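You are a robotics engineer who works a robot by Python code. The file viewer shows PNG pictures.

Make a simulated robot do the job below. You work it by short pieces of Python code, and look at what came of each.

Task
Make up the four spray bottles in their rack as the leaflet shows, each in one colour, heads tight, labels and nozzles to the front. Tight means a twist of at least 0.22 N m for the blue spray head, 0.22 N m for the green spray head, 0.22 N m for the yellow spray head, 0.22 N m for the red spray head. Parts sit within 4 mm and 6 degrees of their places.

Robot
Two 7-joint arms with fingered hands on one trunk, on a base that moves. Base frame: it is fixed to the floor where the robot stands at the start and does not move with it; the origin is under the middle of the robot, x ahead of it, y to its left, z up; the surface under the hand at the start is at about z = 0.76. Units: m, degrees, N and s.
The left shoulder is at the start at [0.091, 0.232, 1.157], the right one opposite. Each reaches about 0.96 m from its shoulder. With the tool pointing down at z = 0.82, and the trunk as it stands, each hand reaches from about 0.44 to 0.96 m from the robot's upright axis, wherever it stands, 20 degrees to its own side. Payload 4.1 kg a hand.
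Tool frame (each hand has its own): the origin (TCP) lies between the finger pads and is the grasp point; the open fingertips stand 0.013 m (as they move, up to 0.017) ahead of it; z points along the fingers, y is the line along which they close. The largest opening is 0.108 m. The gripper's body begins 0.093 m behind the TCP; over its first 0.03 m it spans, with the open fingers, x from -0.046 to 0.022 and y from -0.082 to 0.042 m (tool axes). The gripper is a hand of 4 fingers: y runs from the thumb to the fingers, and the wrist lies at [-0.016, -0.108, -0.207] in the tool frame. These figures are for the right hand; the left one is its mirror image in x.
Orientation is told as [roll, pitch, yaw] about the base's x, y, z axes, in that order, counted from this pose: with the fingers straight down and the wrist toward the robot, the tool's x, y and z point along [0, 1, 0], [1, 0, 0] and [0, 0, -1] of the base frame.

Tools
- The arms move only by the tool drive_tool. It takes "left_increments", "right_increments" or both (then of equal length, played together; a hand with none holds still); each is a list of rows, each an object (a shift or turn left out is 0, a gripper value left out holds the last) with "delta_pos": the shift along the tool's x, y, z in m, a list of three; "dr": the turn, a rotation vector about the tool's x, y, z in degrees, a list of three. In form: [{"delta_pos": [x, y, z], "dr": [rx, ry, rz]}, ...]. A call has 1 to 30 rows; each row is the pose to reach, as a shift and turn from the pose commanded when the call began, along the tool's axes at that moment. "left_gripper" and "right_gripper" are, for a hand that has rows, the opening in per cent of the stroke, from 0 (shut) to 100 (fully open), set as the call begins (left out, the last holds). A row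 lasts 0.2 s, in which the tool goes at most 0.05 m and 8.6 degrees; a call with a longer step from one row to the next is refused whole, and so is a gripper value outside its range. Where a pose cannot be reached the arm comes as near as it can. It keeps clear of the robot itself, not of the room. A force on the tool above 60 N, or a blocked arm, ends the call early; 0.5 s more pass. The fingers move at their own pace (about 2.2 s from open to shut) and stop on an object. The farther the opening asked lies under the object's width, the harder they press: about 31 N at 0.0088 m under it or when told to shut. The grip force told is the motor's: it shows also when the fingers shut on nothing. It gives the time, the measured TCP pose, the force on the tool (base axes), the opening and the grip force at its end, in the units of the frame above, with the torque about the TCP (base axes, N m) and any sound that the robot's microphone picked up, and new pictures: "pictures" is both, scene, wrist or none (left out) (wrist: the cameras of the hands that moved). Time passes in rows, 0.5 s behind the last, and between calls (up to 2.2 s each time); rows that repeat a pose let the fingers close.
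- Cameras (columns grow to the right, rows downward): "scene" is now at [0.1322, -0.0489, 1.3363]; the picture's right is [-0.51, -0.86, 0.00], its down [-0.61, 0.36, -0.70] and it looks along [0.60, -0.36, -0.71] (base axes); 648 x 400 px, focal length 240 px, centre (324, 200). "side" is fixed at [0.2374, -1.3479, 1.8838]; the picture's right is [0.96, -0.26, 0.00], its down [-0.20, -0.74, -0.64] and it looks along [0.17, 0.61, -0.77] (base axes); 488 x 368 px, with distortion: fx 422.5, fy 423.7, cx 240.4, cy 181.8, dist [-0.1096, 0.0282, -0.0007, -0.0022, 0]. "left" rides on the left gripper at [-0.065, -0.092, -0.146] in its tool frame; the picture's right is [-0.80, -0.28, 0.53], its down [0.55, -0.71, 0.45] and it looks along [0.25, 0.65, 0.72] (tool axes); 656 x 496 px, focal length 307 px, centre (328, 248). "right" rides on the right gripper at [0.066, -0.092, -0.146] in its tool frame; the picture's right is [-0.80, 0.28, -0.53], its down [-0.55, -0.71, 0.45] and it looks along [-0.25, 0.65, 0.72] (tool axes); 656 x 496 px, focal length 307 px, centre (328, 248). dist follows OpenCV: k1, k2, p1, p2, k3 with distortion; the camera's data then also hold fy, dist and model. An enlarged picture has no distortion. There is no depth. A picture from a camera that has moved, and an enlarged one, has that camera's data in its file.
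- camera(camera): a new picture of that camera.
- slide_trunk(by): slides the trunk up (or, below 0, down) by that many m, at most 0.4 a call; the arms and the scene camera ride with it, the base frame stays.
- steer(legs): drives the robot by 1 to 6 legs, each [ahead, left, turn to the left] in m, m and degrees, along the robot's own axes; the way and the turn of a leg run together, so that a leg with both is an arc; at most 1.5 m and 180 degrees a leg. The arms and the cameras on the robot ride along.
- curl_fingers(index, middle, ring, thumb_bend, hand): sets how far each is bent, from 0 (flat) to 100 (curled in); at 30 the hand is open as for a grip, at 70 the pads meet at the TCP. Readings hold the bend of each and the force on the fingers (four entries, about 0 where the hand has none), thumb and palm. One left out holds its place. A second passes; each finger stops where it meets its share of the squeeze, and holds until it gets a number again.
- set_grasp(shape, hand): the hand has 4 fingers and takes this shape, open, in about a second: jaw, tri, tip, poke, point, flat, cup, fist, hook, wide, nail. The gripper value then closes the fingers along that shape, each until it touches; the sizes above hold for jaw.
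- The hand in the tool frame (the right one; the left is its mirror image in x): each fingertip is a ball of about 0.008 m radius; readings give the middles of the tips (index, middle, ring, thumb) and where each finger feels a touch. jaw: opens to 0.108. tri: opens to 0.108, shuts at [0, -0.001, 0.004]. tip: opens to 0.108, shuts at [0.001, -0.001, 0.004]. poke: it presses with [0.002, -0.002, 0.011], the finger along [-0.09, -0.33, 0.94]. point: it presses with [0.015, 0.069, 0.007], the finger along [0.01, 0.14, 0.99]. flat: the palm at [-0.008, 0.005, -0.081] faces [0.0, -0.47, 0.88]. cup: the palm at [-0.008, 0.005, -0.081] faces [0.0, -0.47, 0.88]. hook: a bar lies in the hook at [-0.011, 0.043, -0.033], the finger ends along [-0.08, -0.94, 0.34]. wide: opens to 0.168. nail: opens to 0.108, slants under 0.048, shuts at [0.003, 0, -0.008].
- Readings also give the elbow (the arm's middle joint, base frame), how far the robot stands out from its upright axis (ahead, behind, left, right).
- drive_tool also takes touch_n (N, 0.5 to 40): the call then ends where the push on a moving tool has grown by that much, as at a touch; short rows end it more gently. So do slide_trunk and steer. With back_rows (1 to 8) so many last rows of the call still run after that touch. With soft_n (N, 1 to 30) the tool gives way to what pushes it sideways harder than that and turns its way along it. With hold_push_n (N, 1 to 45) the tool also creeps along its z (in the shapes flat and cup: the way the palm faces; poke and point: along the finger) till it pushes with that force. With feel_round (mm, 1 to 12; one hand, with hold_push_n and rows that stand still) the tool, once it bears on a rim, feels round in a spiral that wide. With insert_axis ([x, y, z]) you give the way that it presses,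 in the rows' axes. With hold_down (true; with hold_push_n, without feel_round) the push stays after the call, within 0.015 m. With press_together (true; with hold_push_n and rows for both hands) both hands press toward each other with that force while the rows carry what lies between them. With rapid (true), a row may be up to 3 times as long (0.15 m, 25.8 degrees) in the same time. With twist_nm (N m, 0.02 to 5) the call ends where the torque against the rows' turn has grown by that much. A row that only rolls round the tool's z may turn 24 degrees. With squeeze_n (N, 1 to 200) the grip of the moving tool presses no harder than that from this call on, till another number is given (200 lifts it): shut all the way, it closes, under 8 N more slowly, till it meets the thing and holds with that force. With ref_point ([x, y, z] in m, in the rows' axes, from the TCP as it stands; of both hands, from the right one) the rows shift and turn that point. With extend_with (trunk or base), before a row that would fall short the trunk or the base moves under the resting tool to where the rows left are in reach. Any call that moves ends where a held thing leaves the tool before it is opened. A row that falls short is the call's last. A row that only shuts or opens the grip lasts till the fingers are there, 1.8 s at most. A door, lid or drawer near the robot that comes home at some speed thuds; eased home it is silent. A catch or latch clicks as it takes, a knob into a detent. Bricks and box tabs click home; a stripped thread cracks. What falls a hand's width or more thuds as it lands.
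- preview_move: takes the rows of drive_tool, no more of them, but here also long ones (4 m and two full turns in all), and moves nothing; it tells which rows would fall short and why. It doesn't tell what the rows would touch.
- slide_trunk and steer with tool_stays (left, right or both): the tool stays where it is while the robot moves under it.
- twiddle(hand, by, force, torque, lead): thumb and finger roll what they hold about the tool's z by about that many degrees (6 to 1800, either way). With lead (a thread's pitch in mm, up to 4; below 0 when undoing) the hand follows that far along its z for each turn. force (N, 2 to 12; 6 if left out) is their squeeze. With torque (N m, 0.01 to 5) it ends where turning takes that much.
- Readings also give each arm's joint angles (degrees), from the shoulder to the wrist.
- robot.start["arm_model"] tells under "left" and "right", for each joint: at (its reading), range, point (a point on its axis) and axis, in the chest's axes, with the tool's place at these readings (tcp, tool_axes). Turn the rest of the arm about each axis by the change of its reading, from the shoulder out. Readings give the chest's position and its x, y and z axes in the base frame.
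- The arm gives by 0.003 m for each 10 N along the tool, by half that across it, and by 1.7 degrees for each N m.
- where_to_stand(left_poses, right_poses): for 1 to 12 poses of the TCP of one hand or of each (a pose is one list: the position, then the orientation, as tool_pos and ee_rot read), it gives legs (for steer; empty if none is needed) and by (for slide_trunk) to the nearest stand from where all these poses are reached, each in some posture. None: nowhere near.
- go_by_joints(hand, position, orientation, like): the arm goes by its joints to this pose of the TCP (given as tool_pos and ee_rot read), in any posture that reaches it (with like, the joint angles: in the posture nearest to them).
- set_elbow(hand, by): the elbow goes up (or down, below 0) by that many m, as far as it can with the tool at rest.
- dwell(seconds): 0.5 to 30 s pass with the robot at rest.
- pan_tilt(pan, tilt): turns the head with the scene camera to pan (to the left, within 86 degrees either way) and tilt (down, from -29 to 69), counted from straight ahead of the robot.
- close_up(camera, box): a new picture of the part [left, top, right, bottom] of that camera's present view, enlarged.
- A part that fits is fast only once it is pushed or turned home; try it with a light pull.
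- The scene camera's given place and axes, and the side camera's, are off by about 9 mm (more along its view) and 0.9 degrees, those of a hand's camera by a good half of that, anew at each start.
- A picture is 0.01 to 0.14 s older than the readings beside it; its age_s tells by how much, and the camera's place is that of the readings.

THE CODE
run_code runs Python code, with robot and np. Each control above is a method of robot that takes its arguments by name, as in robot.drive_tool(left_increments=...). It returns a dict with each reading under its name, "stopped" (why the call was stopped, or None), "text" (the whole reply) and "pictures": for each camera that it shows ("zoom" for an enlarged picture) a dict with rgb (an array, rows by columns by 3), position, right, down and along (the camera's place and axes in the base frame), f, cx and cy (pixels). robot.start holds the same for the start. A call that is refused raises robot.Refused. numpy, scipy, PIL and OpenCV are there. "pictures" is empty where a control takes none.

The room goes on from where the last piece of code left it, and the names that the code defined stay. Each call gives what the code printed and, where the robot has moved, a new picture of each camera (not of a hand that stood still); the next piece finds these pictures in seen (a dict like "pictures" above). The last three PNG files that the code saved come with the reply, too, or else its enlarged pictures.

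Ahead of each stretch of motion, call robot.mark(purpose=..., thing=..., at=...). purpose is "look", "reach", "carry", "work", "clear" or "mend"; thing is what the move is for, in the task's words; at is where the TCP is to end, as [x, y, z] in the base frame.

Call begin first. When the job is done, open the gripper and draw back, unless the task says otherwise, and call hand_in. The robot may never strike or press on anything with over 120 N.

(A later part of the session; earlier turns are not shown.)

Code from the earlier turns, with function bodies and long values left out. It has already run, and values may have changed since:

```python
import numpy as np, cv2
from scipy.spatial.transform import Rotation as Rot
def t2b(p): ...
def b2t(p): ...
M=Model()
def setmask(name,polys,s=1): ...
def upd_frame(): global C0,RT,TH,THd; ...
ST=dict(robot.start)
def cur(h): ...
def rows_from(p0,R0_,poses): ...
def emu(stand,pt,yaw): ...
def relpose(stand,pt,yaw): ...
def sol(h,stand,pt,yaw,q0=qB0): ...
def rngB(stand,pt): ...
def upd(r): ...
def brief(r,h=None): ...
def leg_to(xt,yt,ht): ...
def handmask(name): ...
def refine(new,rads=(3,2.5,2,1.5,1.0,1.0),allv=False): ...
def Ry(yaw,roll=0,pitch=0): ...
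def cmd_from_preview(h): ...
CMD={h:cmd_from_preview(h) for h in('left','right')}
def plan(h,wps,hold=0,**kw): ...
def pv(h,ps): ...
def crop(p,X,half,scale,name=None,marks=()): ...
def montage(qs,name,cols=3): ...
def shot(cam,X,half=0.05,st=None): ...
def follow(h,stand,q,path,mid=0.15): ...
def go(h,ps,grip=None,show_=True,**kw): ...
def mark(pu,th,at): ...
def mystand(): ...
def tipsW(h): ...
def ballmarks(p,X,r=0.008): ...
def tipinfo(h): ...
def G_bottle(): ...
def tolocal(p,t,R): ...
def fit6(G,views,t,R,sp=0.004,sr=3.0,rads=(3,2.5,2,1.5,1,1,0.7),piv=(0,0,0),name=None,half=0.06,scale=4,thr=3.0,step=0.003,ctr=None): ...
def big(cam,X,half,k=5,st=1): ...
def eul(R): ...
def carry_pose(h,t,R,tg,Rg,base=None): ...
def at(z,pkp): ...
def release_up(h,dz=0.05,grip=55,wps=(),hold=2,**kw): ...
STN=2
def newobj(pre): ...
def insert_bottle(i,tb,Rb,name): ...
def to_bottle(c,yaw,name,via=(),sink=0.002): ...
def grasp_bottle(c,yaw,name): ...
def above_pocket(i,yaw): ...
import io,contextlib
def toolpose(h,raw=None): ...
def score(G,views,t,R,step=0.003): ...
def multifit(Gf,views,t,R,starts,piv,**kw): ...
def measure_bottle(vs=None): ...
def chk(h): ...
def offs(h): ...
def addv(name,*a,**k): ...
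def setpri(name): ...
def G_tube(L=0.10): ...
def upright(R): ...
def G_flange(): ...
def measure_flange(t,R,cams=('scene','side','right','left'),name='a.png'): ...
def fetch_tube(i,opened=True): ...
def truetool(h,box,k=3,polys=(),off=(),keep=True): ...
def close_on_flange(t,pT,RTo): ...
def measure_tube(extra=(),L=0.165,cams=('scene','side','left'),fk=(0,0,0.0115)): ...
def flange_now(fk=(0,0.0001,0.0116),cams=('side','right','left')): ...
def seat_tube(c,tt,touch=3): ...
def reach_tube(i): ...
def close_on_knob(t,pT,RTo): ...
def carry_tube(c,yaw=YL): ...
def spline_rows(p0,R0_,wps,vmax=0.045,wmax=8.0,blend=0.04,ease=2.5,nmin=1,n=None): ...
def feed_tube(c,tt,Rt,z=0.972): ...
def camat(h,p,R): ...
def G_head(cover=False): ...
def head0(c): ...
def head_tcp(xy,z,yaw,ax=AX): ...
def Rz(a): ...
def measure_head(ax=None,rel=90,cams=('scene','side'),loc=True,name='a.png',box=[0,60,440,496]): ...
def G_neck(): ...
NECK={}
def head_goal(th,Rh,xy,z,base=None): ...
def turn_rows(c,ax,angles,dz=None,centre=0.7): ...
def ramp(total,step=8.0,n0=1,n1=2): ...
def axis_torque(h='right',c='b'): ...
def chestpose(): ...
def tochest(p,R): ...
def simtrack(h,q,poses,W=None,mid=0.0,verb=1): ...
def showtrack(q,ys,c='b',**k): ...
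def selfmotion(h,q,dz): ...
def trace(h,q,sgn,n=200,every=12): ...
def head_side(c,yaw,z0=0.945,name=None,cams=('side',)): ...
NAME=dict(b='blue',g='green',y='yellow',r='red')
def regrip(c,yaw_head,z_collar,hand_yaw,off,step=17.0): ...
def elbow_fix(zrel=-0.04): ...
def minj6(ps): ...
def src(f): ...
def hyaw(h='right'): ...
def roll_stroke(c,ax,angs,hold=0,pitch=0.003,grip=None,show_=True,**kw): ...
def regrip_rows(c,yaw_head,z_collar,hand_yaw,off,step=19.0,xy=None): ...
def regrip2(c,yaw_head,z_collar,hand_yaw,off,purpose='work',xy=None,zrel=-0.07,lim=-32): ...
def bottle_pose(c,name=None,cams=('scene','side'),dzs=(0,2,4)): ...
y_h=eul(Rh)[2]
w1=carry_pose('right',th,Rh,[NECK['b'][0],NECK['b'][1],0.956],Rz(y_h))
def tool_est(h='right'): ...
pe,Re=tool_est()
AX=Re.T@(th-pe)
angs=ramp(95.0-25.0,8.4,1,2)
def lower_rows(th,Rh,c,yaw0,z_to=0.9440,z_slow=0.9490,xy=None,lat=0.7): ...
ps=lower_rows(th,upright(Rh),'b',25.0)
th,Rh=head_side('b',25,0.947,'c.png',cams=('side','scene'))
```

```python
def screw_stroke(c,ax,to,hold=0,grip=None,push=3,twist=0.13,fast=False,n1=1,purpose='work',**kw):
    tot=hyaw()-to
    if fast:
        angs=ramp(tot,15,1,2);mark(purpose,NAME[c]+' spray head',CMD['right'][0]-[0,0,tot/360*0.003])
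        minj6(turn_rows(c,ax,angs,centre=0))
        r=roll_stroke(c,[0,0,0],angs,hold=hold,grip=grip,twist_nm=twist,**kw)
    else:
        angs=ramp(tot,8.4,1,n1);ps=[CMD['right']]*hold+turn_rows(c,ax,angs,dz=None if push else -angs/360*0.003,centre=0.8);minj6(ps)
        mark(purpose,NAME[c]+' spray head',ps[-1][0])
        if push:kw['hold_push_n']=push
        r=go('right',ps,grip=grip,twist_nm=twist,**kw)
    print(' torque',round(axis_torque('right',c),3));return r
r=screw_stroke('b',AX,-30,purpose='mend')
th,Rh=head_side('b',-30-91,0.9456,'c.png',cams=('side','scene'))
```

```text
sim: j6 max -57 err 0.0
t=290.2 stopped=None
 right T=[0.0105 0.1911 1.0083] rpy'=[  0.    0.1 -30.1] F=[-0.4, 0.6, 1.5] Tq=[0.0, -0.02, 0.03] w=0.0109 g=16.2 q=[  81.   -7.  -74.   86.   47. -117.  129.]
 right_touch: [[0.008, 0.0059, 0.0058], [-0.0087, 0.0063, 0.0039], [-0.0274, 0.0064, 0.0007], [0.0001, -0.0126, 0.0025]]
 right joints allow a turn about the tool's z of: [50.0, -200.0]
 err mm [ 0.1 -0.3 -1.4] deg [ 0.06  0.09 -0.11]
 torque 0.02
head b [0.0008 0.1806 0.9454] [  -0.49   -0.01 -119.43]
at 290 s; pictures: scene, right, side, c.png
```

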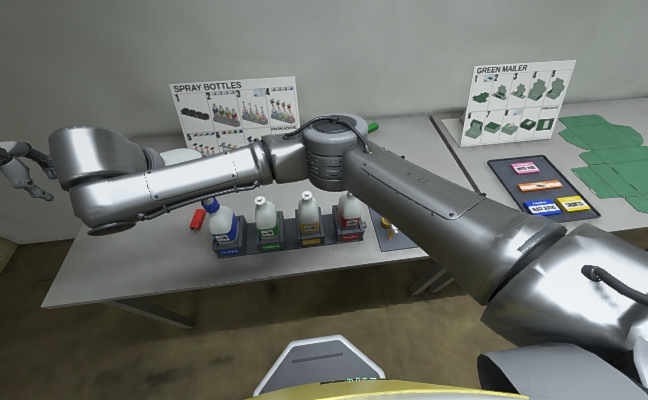

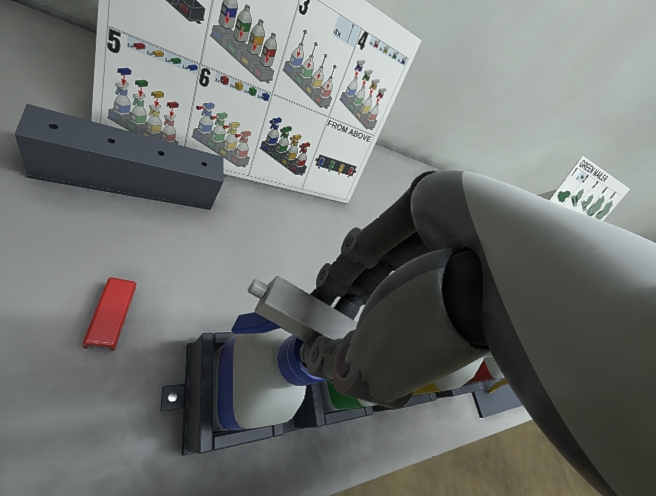

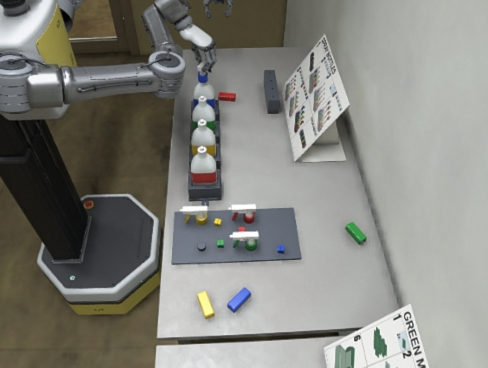

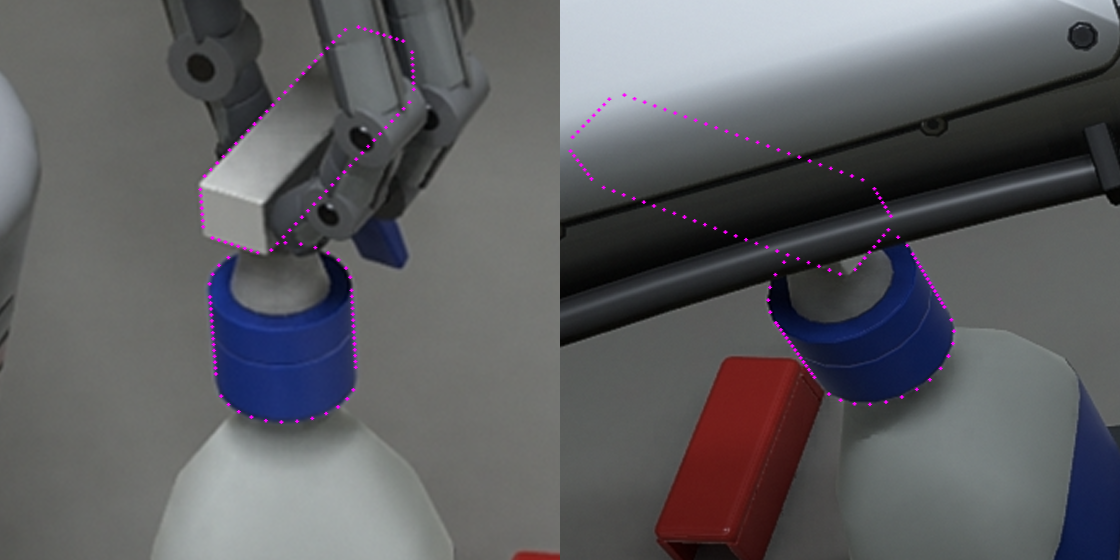

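```python
AXN=np.array([-0.012,-0.002,0.0625]);AXR=np.array([0,-0.002,0.0625])
def regrip_rows(c,yaw_head,z_collar,hand_yaw,off,step=19.0,xy=None):
    p0,R0_=CMD['right'];y0=hyaw();s=np.sign(hand_yaw-y0);xy=NECK[c] if xy is None else xy
    ax=AXN if off>0 else AXR
    tgt=np.array([xy[0],xy[1],z_collar+0.0003])-Ry(hand_yaw)@ax;top=tgt+[0,0,0.028]
    ps=[CMD['right']]*2+[(p0+[0,0,0.008],R0_),((p0+top)/2+[0,0,0.008],Ry(y0+2*s)),(top,Ry(y0+8*s))]
    ps+=[(top,Ry(y0+8*s+a)) for a in ramp(hand_yaw-y0-8*s,step,1,2)]
    ps+=[(top+(tgt-top)*u,Ry(hand_yaw)) for u in(0.3,0.7,0.93,1)]
    return ps
def free_stroke(c,ax,to,purpose='work',twist=0.25,lim=-32,hold=2,zrel=-0.07):
    tot=hyaw()-to;fast=abs(ax[0])<0.003
    def rows(step):
        angs=ramp(tot,step,1,2 if step>9 else 1);return [CMD['right']]*hold+turn_rows(c,ax,angs,dz=-angs/360*0.003,centre=1.0)
    ps=rows(15 if fast else 8.4);mark(purpose,NAME[c]+' spray head',ps[-1][0])
    if minj6(ps)>lim:elbow_fix(zrel);ps=rows(15 if fast else 8.4);minj6(ps)
    try:r=go('right',ps,grip=0,squeeze_n=16,twist_nm=twist)
    except robot.Refused as e:
        print('refused',e);r=go('right',rows(8.4),grip=0,squeeze_n=16,twist_nm=twist)
    print(' torque',round(axis_torque('right',c),3),ST['right_finger forces']);return r
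def half_turn(c,yaw,z,to=-30,purpose='work',**k):
    """yaw: unwrapped head yaw now; regrips 180 deg on from the present hand yaw"""
    hy=(yaw+90-(hyaw()+90))%180+hyaw()+90;normal=abs((hy-yaw-90+180)%360-180)<45
    regrip2(c,yaw,z,hy,0.012 if normal else 0.0,purpose)
    r=free_stroke(c,AXN if normal else AXR,to,purpose,**k)
    y2=yaw-(hy-hyaw());z2=z-(hy-hyaw())/360*0.003
    t,R=head_side(c,y2,z2,'c.png',cams=('side','scene'));d=(eul(R)[2]-y2+180)%360-180
    print(' head yaw',round(y2+d,1),'vs nominal',round(d,1));return r,(y2+d if abs(d)<8 else y2),z2
yh,zh=-119.4,0.9455
r,yh,zh=half_turn('b',yh,zh,purpose='mend')
if not r['stopped']:r,yh,zh=half_turn('b',yh,zh,purpose='mend')
```

```text
sim: j6 max -45 err 0.0
20 rows: every row is in reach
t=295.6 stopped=None
 right T=[-0.0011  0.1821  1.0086] rpy'=[  0.2  -0.1 150.4] F=[0.5, -0.4, 0.2] Tq=[0.03, -0.01, 0.05] w=0.0388 g=0.0 q=[ 89.   4. -71.  66. 121. -81. -76.]
 right joints allow a turn about the tool's z of: [60.0, -40.0]
 err mm [0.8 0.6 0.3] deg [-0.12  0.19 -0.21]
 cam-cmd [0.7 0.5 0.5] [-0.2   0.06 -0.17] read-cmd [0.8 0.6 0.3] [-0.12  0.19 -0.21]
[0.3185, -0.4258, 1.2542]
 sim: j6 max -32 err 0.0
 elbow [78.5, -0.2, -54.0, 66.9, 102.0, -92.5, -70.9] [0.3068, -0.4213, 1.1904]
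 sim: j6 max -69 err 0.0
t=301.0 stopped=None
 right T=[0.0022 0.1797 1.0081] rpy'=[  0.2   0.  -29.9] F=[-0.1, -1.0, 2.5] Tq=[-0.03, -0.01, 0.01] w=0.0091 g=15.8 q=[  86.   -3.  -79.   91.   54. -114.  135.]
 right_touch: [[0.0093, 0.0041, 0.0049], [-0.0102, 0.0043, 0.0039], [-0.0284, 0.0062, -0.0001], [-0.0004, -0.0134, 0.0029]]
 right joints allow a turn about the tool's z of: [50.0, -220.0]
 err mm [0.6 0.3 2.1] deg [ 0.17 -0.11  0.09]
 torque 0.006 [10.5, 4.4, 2.6, 0.1, 17.3, 0.0]
head b [-0.      0.1838  0.9447] [ 0.28  0.43 62.18]
 head yaw -297.8 vs nominal 2.2
 sim: j6 max -43 err 0.0
20 rows: every row is in reach
t=306.6 stopped=None
 right T=[-0.0089  0.1705  1.0073] rpy'=[  0.1  -0.1 152.1] F=[0.3, 0.1, 0.8] Tq=[-0.05, 0.01, 0.02] w=0.0384 g=0.2 q=[ 89.   6. -72.  69. 121. -80. -76.]
 right joints allow a turn about the tool's z of: [60.0, -70.0]
 err mm [-1.4 -0.3  0.5] deg [-0.04  0.14 -0.09]
 cam-cmd [-0.6 -0.1 -0.2] [-0.15  0.05 -0.04] read-cmd [-1.4 -0.3  0.5] [-0.04  0.14 -0.09]
[0.3211, -0.4398, 1.2569]
 sim: j6 max -30 err 0.0
 elbow [78.3, 1.9, -55.3, 70.7, 103.7, -92.3, -70.7] [0.3078, -0.4328, 1.1878]
 sim: j6 max -68 err 0.0
t=314.0 stopped=None
 right T=[0.0067 0.1896 1.0064] rpy'=[ -0.1   0.2 -30.1] F=[0.2, -0.7, 2.4] Tq=[0.0, -0.01, 0.02] w=0.0133 g=16.3 q=[  93.   -3.  -85.   89.   63. -106.  138.]
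 right_touch: [[0.0085, 0.0072, 0.004], [-0.01, 0.0082, 0.0043], [-0.027, 0.0075, 0.0], [0.0001, -0.0113, 0.0027]]
 right joints allow a turn about the tool's z of: [50.0, -110.0]
 err mm [-0.9 -0.2  0.5] deg [ 0.02  0.23 -0.1 ]
 torque 0.015 [7.5, 3.5, 3.4, 0.0, 14.4, 0.0]
head b [0.0001 0.1825 0.9433] [   0.11   -0.45 -121.  ]
 head yaw -481.0 vs nominal -1.0
at 314 s; pictures: scene, right, side, c.png
```

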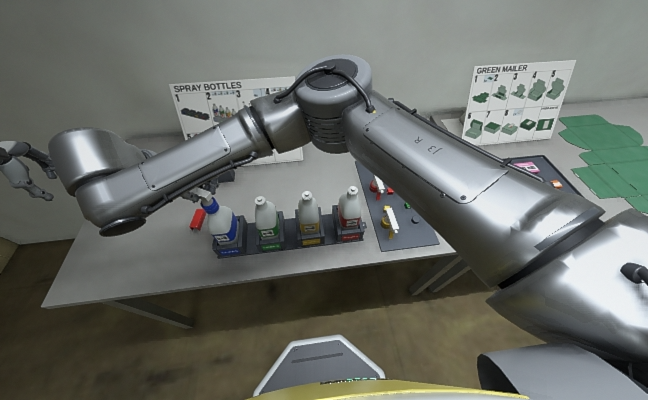

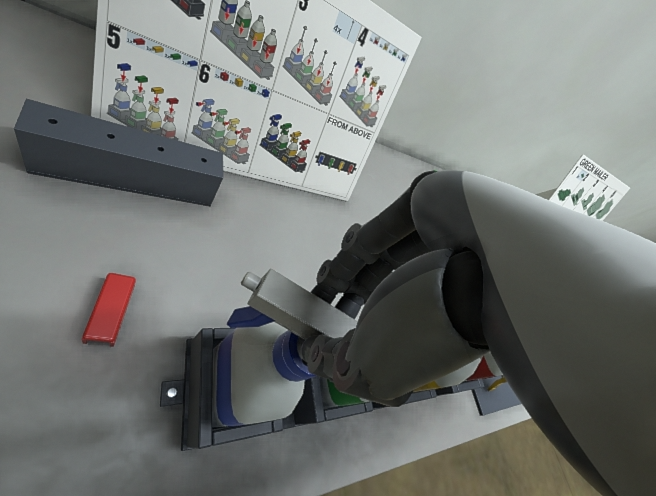

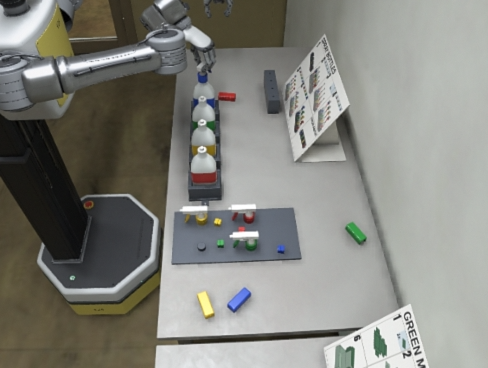

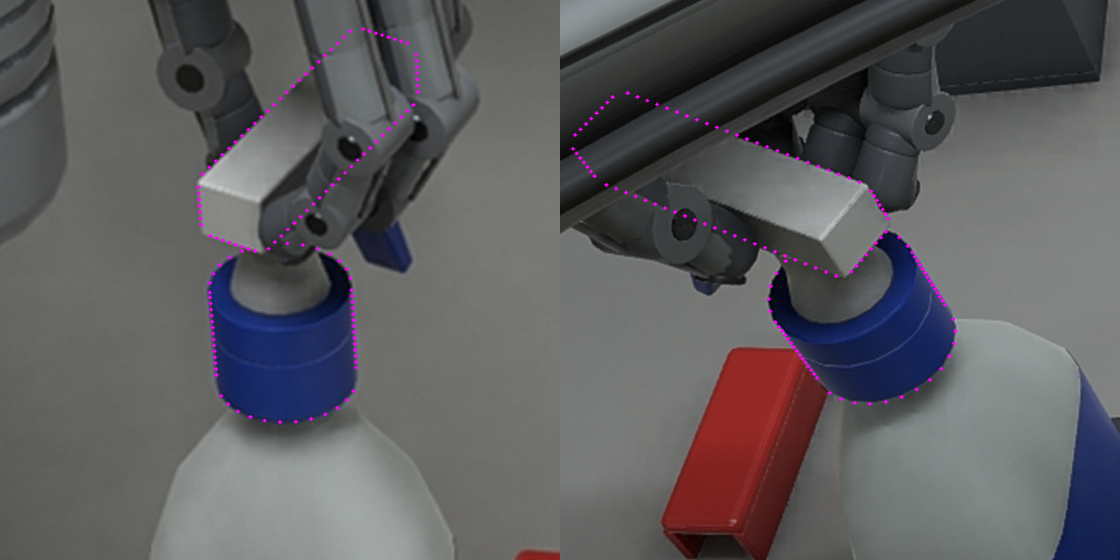

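```python
r,yh,zh=half_turn('b',yh,zh,to=-36,purpose='mend',twist=0.16)
```

```text
sim: j6 max -36 err 0.0
20 rows: every row is in reach
t=319.3 stopped=None
 right T=[-0.0012  0.1816  1.0054] rpy'=[  0.   -0.1 148.8] F=[-0.3, 0.3, -0.3] Tq=[-0.02, -0.02, 0.03] w=0.0387 g=0.0 q=[ 90.   5. -72.  67. 122. -78. -75.]
 right joints allow a turn about the tool's z of: [50.0, -40.0]
 err mm [0.7 0.2 0.1] deg [ 0.05  0.09 -0.21]
 cam-cmd [ 0.1 -0.8  1.3] [-0.13  0.04 -0.03] read-cmd [0.7 0.2 0.1] [ 0.05  0.09 -0.21]
[0.3171, -0.4309, 1.2608]
 sim: j6 max -26 err 0.0
 elbow [78.8, 1.1, -55.9, 68.3, 103.4, -90.0, -69.7] [0.3085, -0.4275, 1.193]
 sim: j6 max -66 err 0.0
t=324.7 stopped=None
 right T=[0.0018 0.1793 1.0046] rpy'=[  0.3   0.1 -35.8] F=[-1.5, -0.1, 2.2] Tq=[-0.01, -0.04, 0.04] w=0.0121 g=16.1 q=[  87.   -4.  -80.   88.   58. -115.  140.]
 right_touch: [[0.0092, 0.005, 0.0039], [-0.0104, 0.0053, 0.0031], [-0.0272, 0.0064, -0.0004], [-0.0005, -0.0122, 0.0032]]
 right joints allow a turn about the tool's z of: [40.0, -230.0]
 err mm [0.3 0.  1.3] deg [ 0.3  -0.1   0.18]
 torque 0.036 [8.0, 4.9, 2.4, 0.0, 15.4, 0.1]
head b [0.0004 0.1831 0.9407] [-0.03  0.43 55.68]
 head yaw -664.3 vs nominal 1.7
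at 325 s; pictures: scene, right, side, c.png
```

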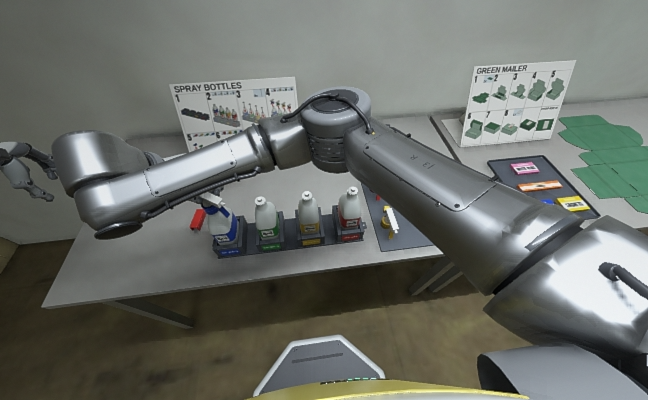

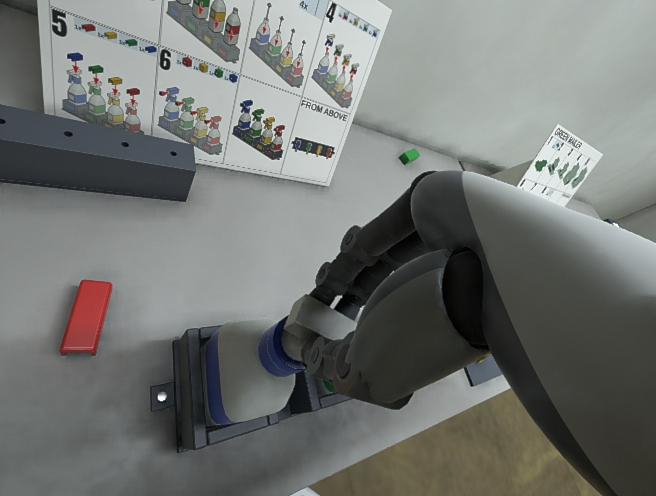

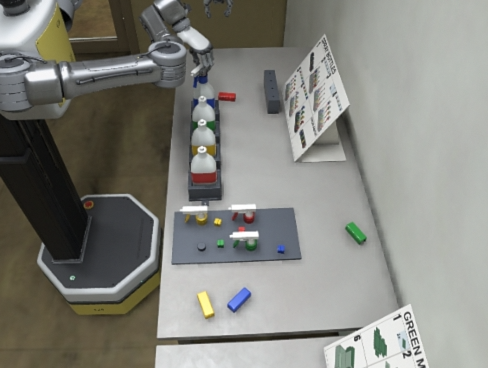

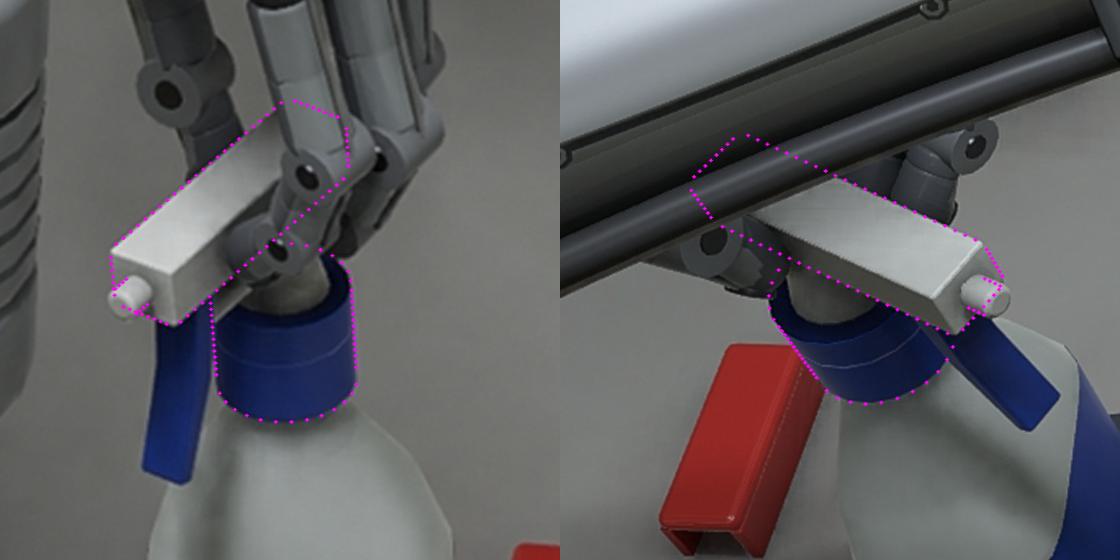

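```python
def final_stroke(c,ax,yaw,purpose='work',twist=0.28,slow_from=11,end=-13,hold=4):
    """yaw: head yaw now (deg before the front)"""
    a1=yaw-slow_from;n=max(1,int(np.ceil(a1/7.5)))
    v=np.ones(n);v[0]=0.6 if n>2 else 1;v[-1]=0.65 if n>2 else 1
    while (a1*v/v.sum()).max()>8.4:v=np.r_[v[:1],1,v[1:]]
    angs=np.r_[np.cumsum(v)/v.sum()*a1,np.arange(a1+2.4,yaw-end+0.1,1.8)]
    def rows():return [CMD['right']]*hold+turn_rows(c,ax,angs,dz=-angs/360*0.003,centre=1.0)
    ps=rows();mark(purpose,NAME[c]+' spray head',ps[-1][0])
    if minj6(ps)>-32:elbow_fix(-0.07);ps=rows();minj6(ps)
    r=go('right',ps,grip=0,squeeze_n=25,twist_nm=twist);tipinfo('right');print(' torque',round(axis_torque('right',c),3),len(ps),angs.round(1))
    t,R=head_side(c,0,0.9405,'c.png',cams=('side','scene'));tb,Rb=bottle_pose(c,'a.png');return r,t,R
regrip2('b',55.7,0.941,145.7,0.012,'mend')
r,t,R=final_stroke('b',AXN,55.7,'mend')
```

```text
sim: j6 max -37 err 0.0
20 rows: every row is in reach
t=330.3 stopped=None
 right T=[-0.0102  0.1725  1.0033] rpy'=[  0.1   0.  145.5] F=[-0.1, 0.4, 1.0] Tq=[-0.01, -0.01, -0.01] w=0.039 g=0.1 q=[ 88.   8. -73.  73. 120. -74. -70.]
 right joints allow a turn about the tool's z of: [50.0, -70.0]
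 err mm [-1.7  0.8 -0.5] deg [-0.08  0.06 -0.21]
 cam-cmd [ 0.4 -0.1 -0.1] [-0.08 -0.09 -0.25] read-cmd [-1.7  0.8 -0.5] [-0.08  0.06 -0.21]
[0.3176, -0.4545, 1.2555]
 sim: j6 max -30 err 0.0
 elbow [79.6, 5.1, -60.3, 73.8, 106.7, -84.5, -65.7] [0.3089, -0.4514, 1.201]
 sim: j6 max -60 err 0.0
t=337.4 stopped=stopped in row 18 (right hand): the torque grew by the amount asked; the commanded pose is now the measured one
 right T=[-0.0113  0.1818  1.0039] rpy'=[ 0.1  0.3 90.3] F=[-0.6, -0.6, -0.2] Tq=[-0.06, -0.03, 0.23] w=0.0088 g=25.1 q=[ 73.  15. -68. 102.  70. -61.   7.]
 right_touch: [[0.0102, 0.0057, 0.0037], [-0.0102, 0.0066, 0.0043], [-0.0279, 0.0089, 0.0001], [0.0, -0.0114, 0.0039]]
 right joints allow a turn about the tool's z of: [160.0, -110.0]
 stopped in row 18 (right hand): the torque grew by the amount asked; the commanded pose is now the measured one
 err mm [ 0.1 -3.3  0.8] deg [-0.29  0.12 13.29]
 tips [[0.0104, 0.0098, 0.0044], [-0.0089, 0.013, 0.004], [-0.0278, 0.0139, -0.0001], [-0.0004, -0.0166, 0.0028]] ff [12.3, 6.9, 4.2, 0.0, 24.4, 0.0] bend [68.0, 66.0, 66.0, 64.0]
 torque 0.248 24 [ 4.3 11.4 18.6 25.7 32.9 40.1 44.7 47.1 48.9 50.7 52.5 54.3 56.1 57.9 59.7 61.5 63.3 65.1 66.9 68.7]
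head b [-0.0016  0.1809  0.9403] [ 0.01 -0.36  5.9 ]
bottle b band centre [-0.0002  0.1811  0.8557] dz -0.0 [ 0.14 -0.53 -1.8 ]
at 337 s; pictures: scene, right, side, c.png, a.png
```

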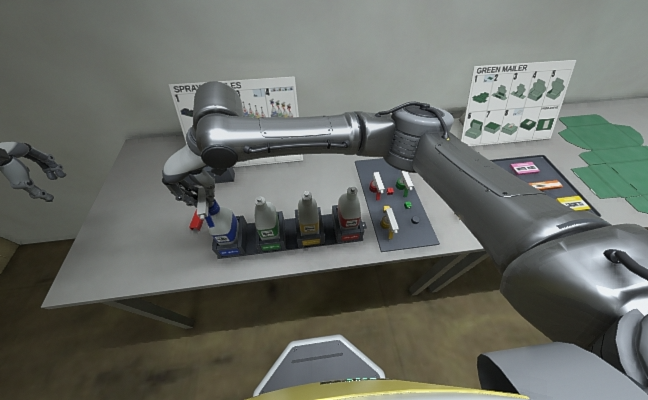

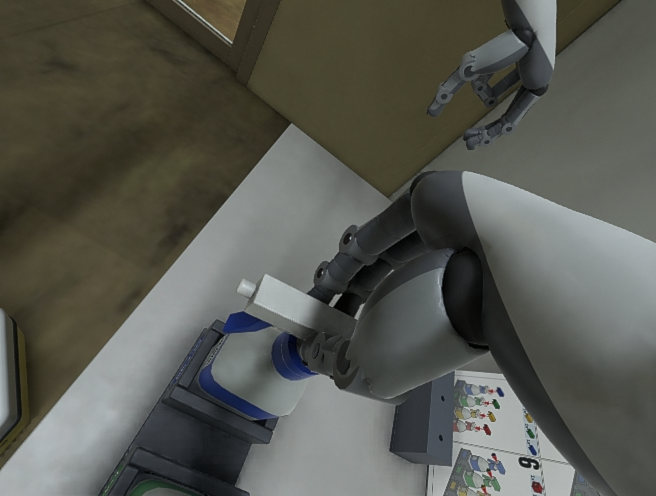

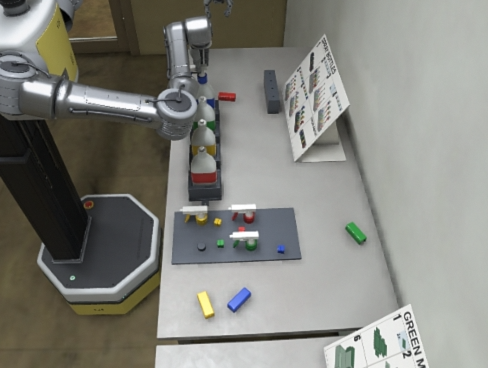

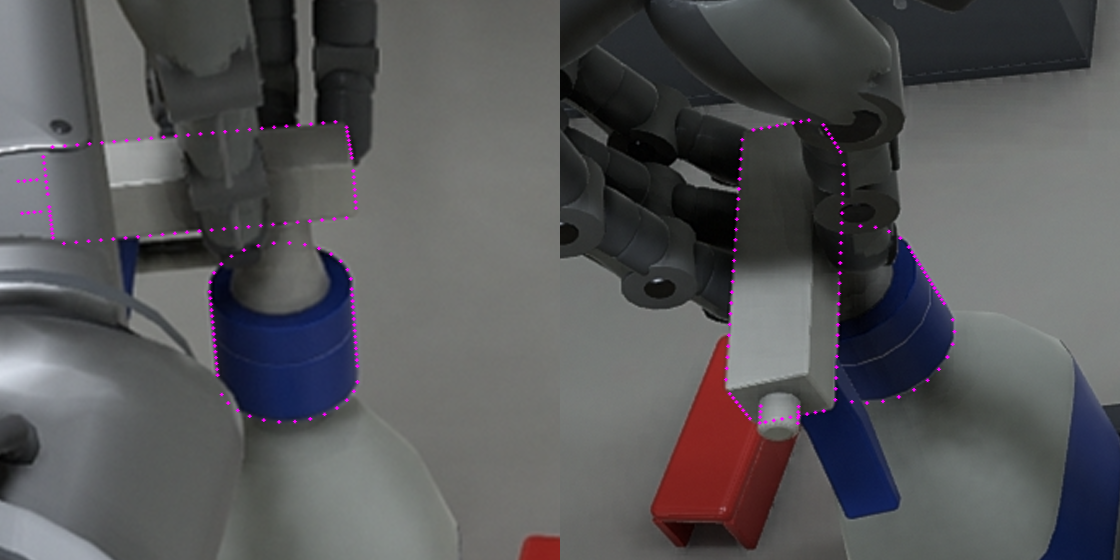

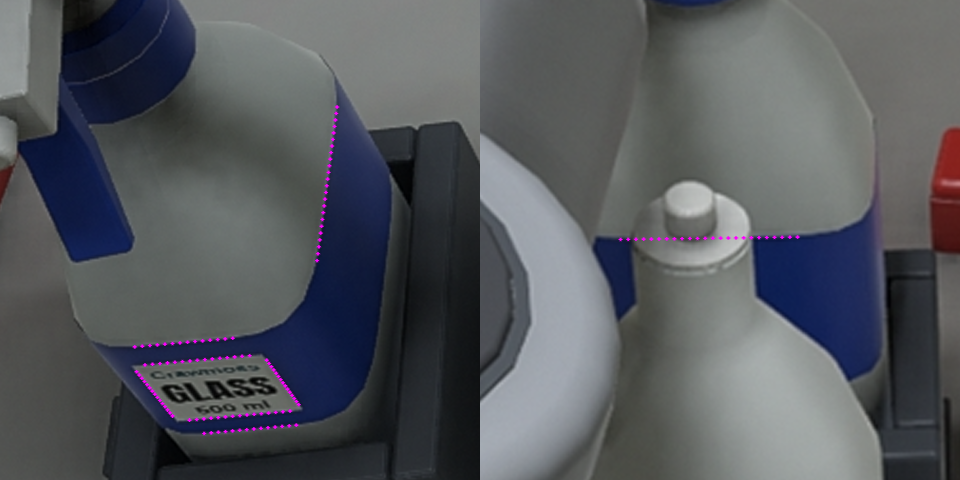

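```python
angs=np.array([1.5,3.2,4.9,6.4,7.6,8.2,8.2,8.2])
ps=turn_rows('b',AXN,angs,centre=0)
mark('work','blue spray head',ps[-1][0])
r=go('right',ps,twist_nm=0.17);tipinfo('right');print(' torque',round(axis_torque('right','b'),3))
t,R=head_side('b',2,0.9405,'c.png',cams=('side','scene'));tb,Rb=bottle_pose('b','a.png')
```

```text
t=339.4 stopped=stopped in row 5 (right hand): the torque grew by the amount asked; the commanded pose is now the measured one
 right T=[-0.0128  0.1832  1.0042] rpy'=[-0.3  0.1 84.8] F=[-0.1, -1.4, 0.0] Tq=[-0.1, -0.04, 0.35] w=0.0085 g=24.5 q=[ 72.  15. -68. 103.  65. -62.  14.]
 right_touch: [[0.0085, 0.0046, 0.0039], [-0.0101, 0.0068, 0.0044], [-0.0279, 0.0101, -0.0003], [0.0005, -0.0123, 0.0037]]
 right joints allow a turn about the tool's z of: [160.0, -120.0]
 stopped in row 5 (right hand): the torque grew by the amount asked; the commanded pose is now the measured one
 err mm [-0.9 -0.   0.2] deg [-0.03 -0.26  2.88]
 tips [[0.0104, 0.0098, 0.0044], [-0.0089, 0.013, 0.004], [-0.0276, 0.0147, 0.0003], [-0.0004, -0.0166, 0.0028]] ff [11.7, 7.5, 5.0, 0.0, 25.5, 0.1] bend [69.0, 66.0, 65.0, 64.0]
 torque 0.371
head b [-0.0016  0.181   0.9403] [ 0.   -0.31  2.72]
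bottle b band centre [-0.0001  0.1813  0.8555] dz -0.2 [ 0.22 -0.54 -1.77]
at 339 s; pictures: scene, right, side, c.png, a.png
```

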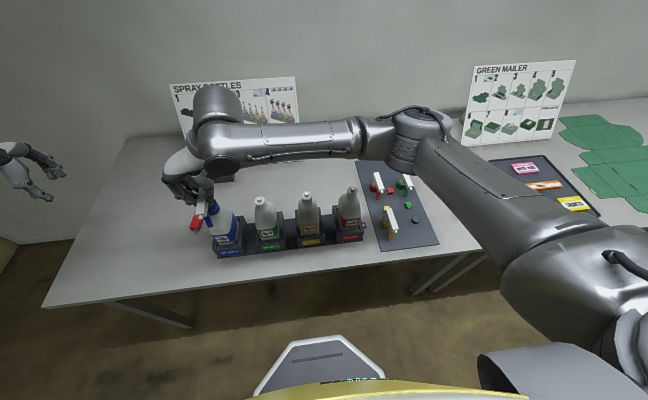

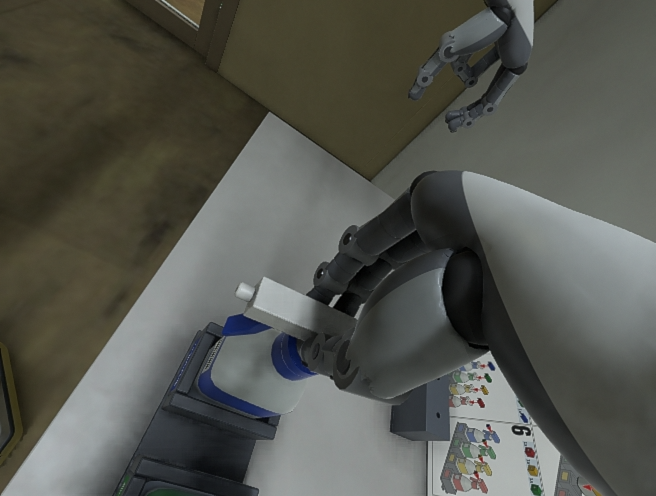

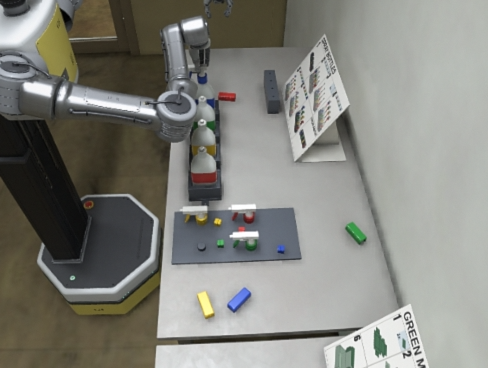

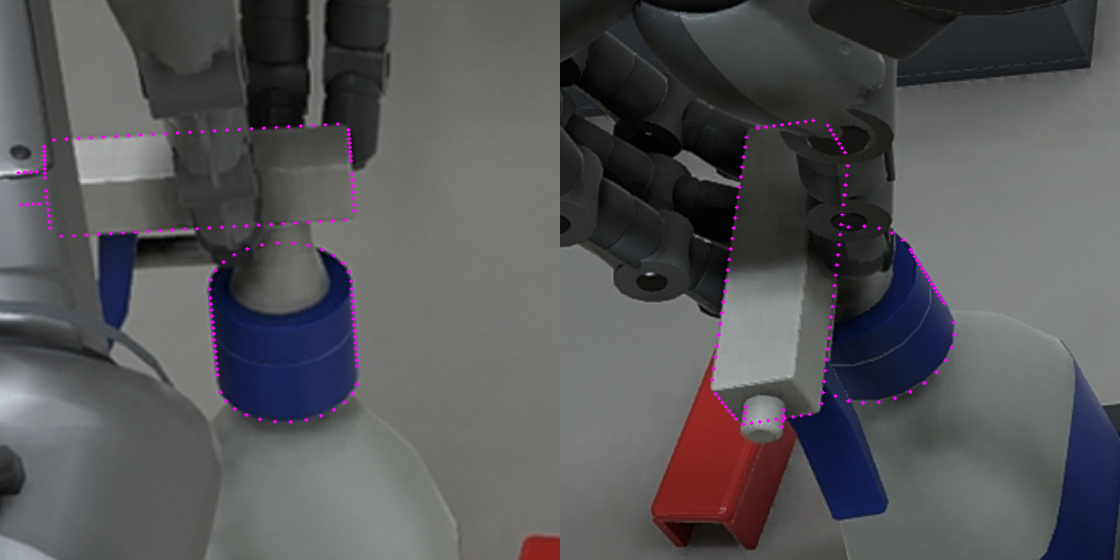

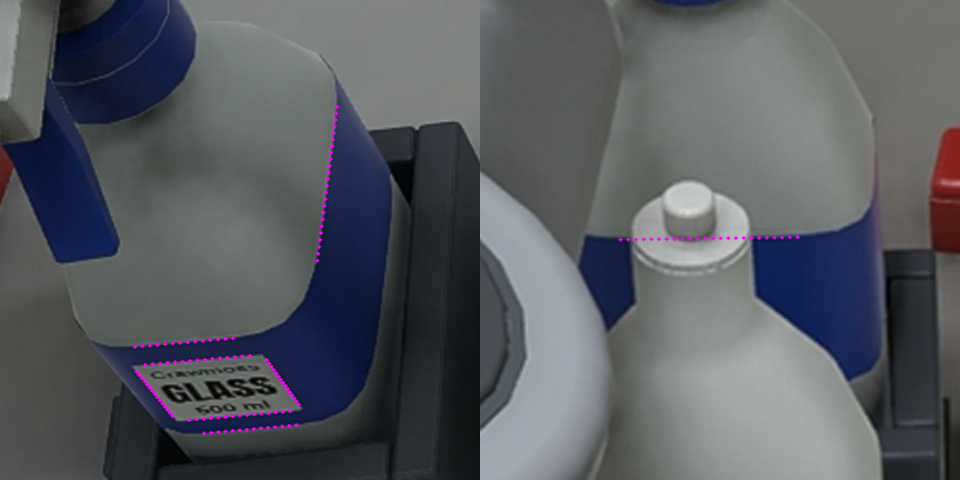

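```python
p0,R0_=CMD['right']
ps=[CMD['right']]*2+plan('right',[(p0+[0,0,0.035],R0_)],nmin=3)
mark('clear','blue spray head',ps[-1][0])
r=go('right',ps,grip=42)
def head_full(c,yaw=0,z0=0.9404,name='c.png',cams=('scene','side'),hand=None,G=G_head):
    X=np.array([NECK[c][0],NECK[c][1],z0]);vs=[big(cam,X+Rz(yaw)@[-0.015,0,0.04],0.06,6,STN) for cam in cams]
    if hand is not None:vs.append(hand)
    with contextlib.redirect_stdout(io.StringIO()):
        t,R=multifit(G,vs,X,Rz(yaw),[(dx,dy,0,0,0,da) for dx,dy in((0,0),(2,0),(-2,0),(0,2),(0,-2)) for da in(-3,0,3)],piv=(0,0,0.03),sp=(0.002,0.002,0.0007),sr=(0.5,0.5,4),rads=(2,1.5,1,0.7),name=name,half=0.07,scale=4,ctr=(-0.015,0,0.03))
    print('head',c,b2t(t),eul(R));return t,R
t,R=head_full('b',3);tb,Rb=bottle_pose('b','a.png')
```

```text
t=342.1 stopped=None
 right T=[-0.0138  0.1836  1.0383] rpy'=[ 0.   0.  84.4] F=[0.4, 0.6, -0.3] Tq=[-0.01, -0.01, -0.02] w=0.0461 g=0.0 q=[ 75.  16. -66. 105.  67. -64.  16.]
 right joints allow a turn about the tool's z of: [160.0, -120.0]
 err mm [-1.7  1.2 -0.8] deg [-0.06  0.17  0.08]
head b [0.0007 0.1807 0.9399] [ 0.33 -0.38  3.21]
bottle b band centre [0.0007 0.1808 0.8553] dz -0.5 [ 0.23 -0.02 -1.72]
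at 342 s; pictures: scene, right, side, c.png, a.png
```

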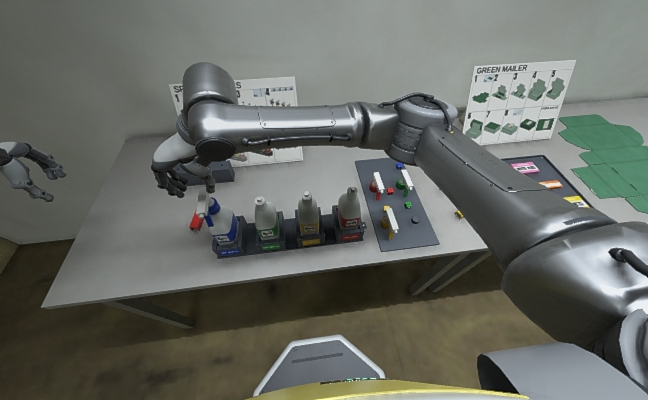

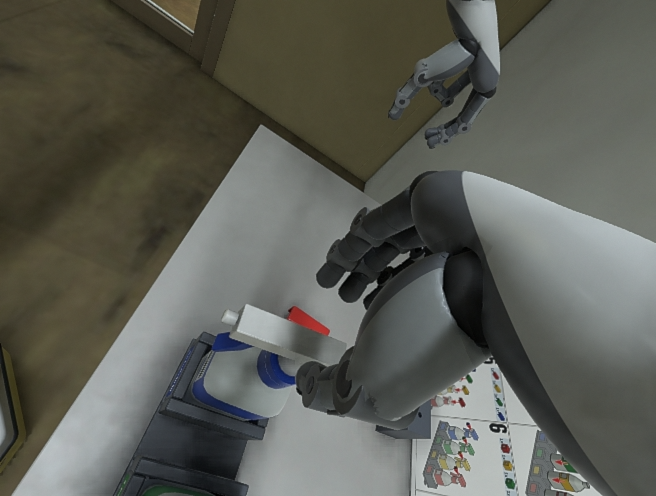

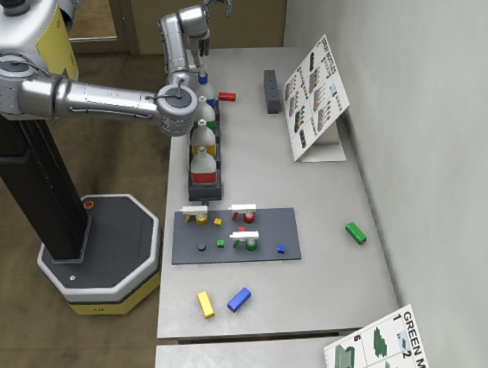

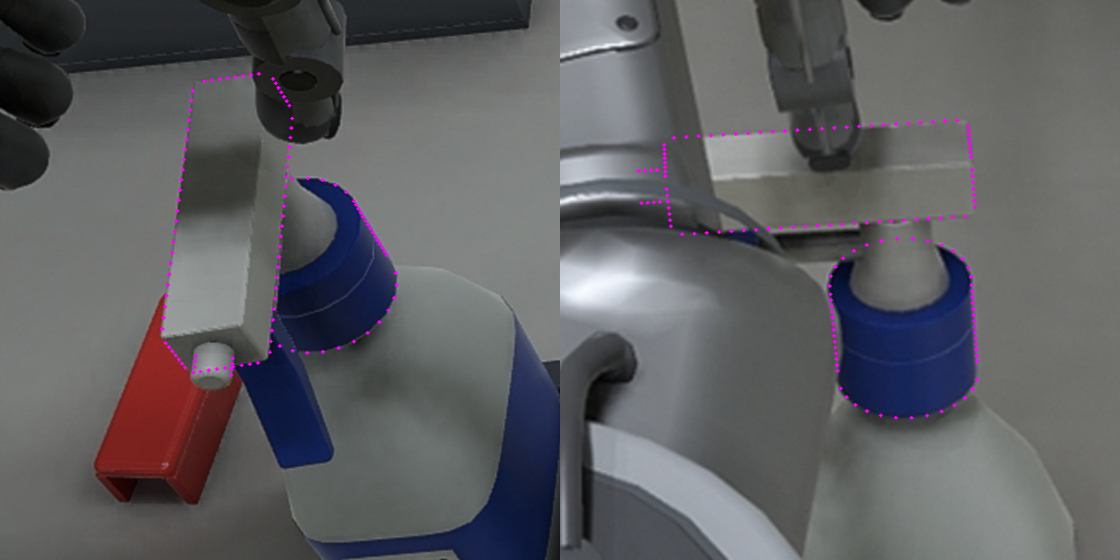

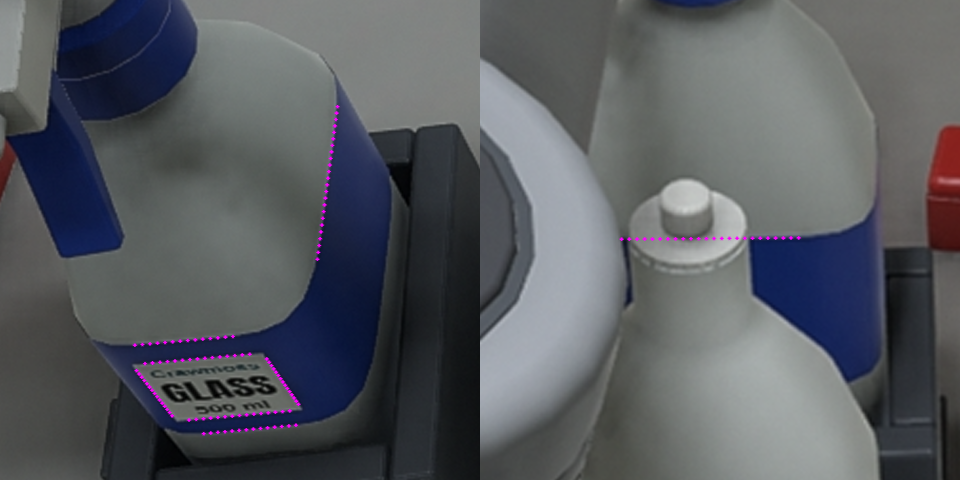

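```python
pT,RTo,cr_=truetool('right',[100,250,400,496],4,polys=[[(215,295),(250,295),(360,340),(345,425),(280,425),(215,400)]])
t,R=head_full('b',3,hand=cr_)
c='b';z0=0.9555-M['B_zM'];X=np.array([NECK[c][0],NECK[c][1],z0]);zc=0.088
def G_band():
    G=Model();fr=G.frame(0,0,0,0);g=lambda n:M['B_'+n];BL,BW,lw=g('hl'),g('hw'),g('lw')
    for z_ in(g('lz0'),g('lz1')):G.seg('o.lab',fr,[-BL,-lw,z_],[-BL,lw,z_],(-1,0,0))
    for sy in(-1,1):
        G.seg('o.lab',fr,[-BL,sy*lw,g('lz0')],[-BL,sy*lw,g('lz1')],(-1,0,0))
        G.seg('o.band',fr,[-0.027,sy*BW,g('bz1')],[0.027,sy*BW,g('bz1')],(0,sy,0))
    for z_ in(g('bz0'),g('bz1')):G.seg('o.band',fr,[-BL,-0.014,z_],[-BL,0.014,z_],(-1,0,0))
    return G
vs=[shot(cam,X+[0,0,zc+0.01],0.06,STN) for cam in('scene','side')]+[cr_]
tb,Rb=multifit(G_band,vs,X,Rz(-1.7),[(0,0,0,0,0,0)],piv=(0,0,zc),sp=(0.001,0.001,0.001),sr=(0.3,0.3,2),rads=(2,1.5,1,0.7),name='a.png',half=0.06,scale=4,ctr=(0,0,zc));print(b2t(tb),eul(Rb))
```

```text
located right27 n 81 off mm [0.4 0.4 0.6] true-cmd [-0.8  0.3 -0.5] sd [0.4 0.4 0.5]
head b [0.0006 0.1805 0.9399] [ 0.4  -0.23  3.11]
 scores [86]
 fit n [76, 17] med 0.15 shift mm [ 0.1  0.1 -0.1] rot [ 0. -0.  0.] sd [0.3 0.3 0.4] [0.3 0.2 0.3]
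[0.0006 0.1808 0.7673] [ 0.08  0.   -1.81]
at 342 s; pictures: c.png, a.png
```

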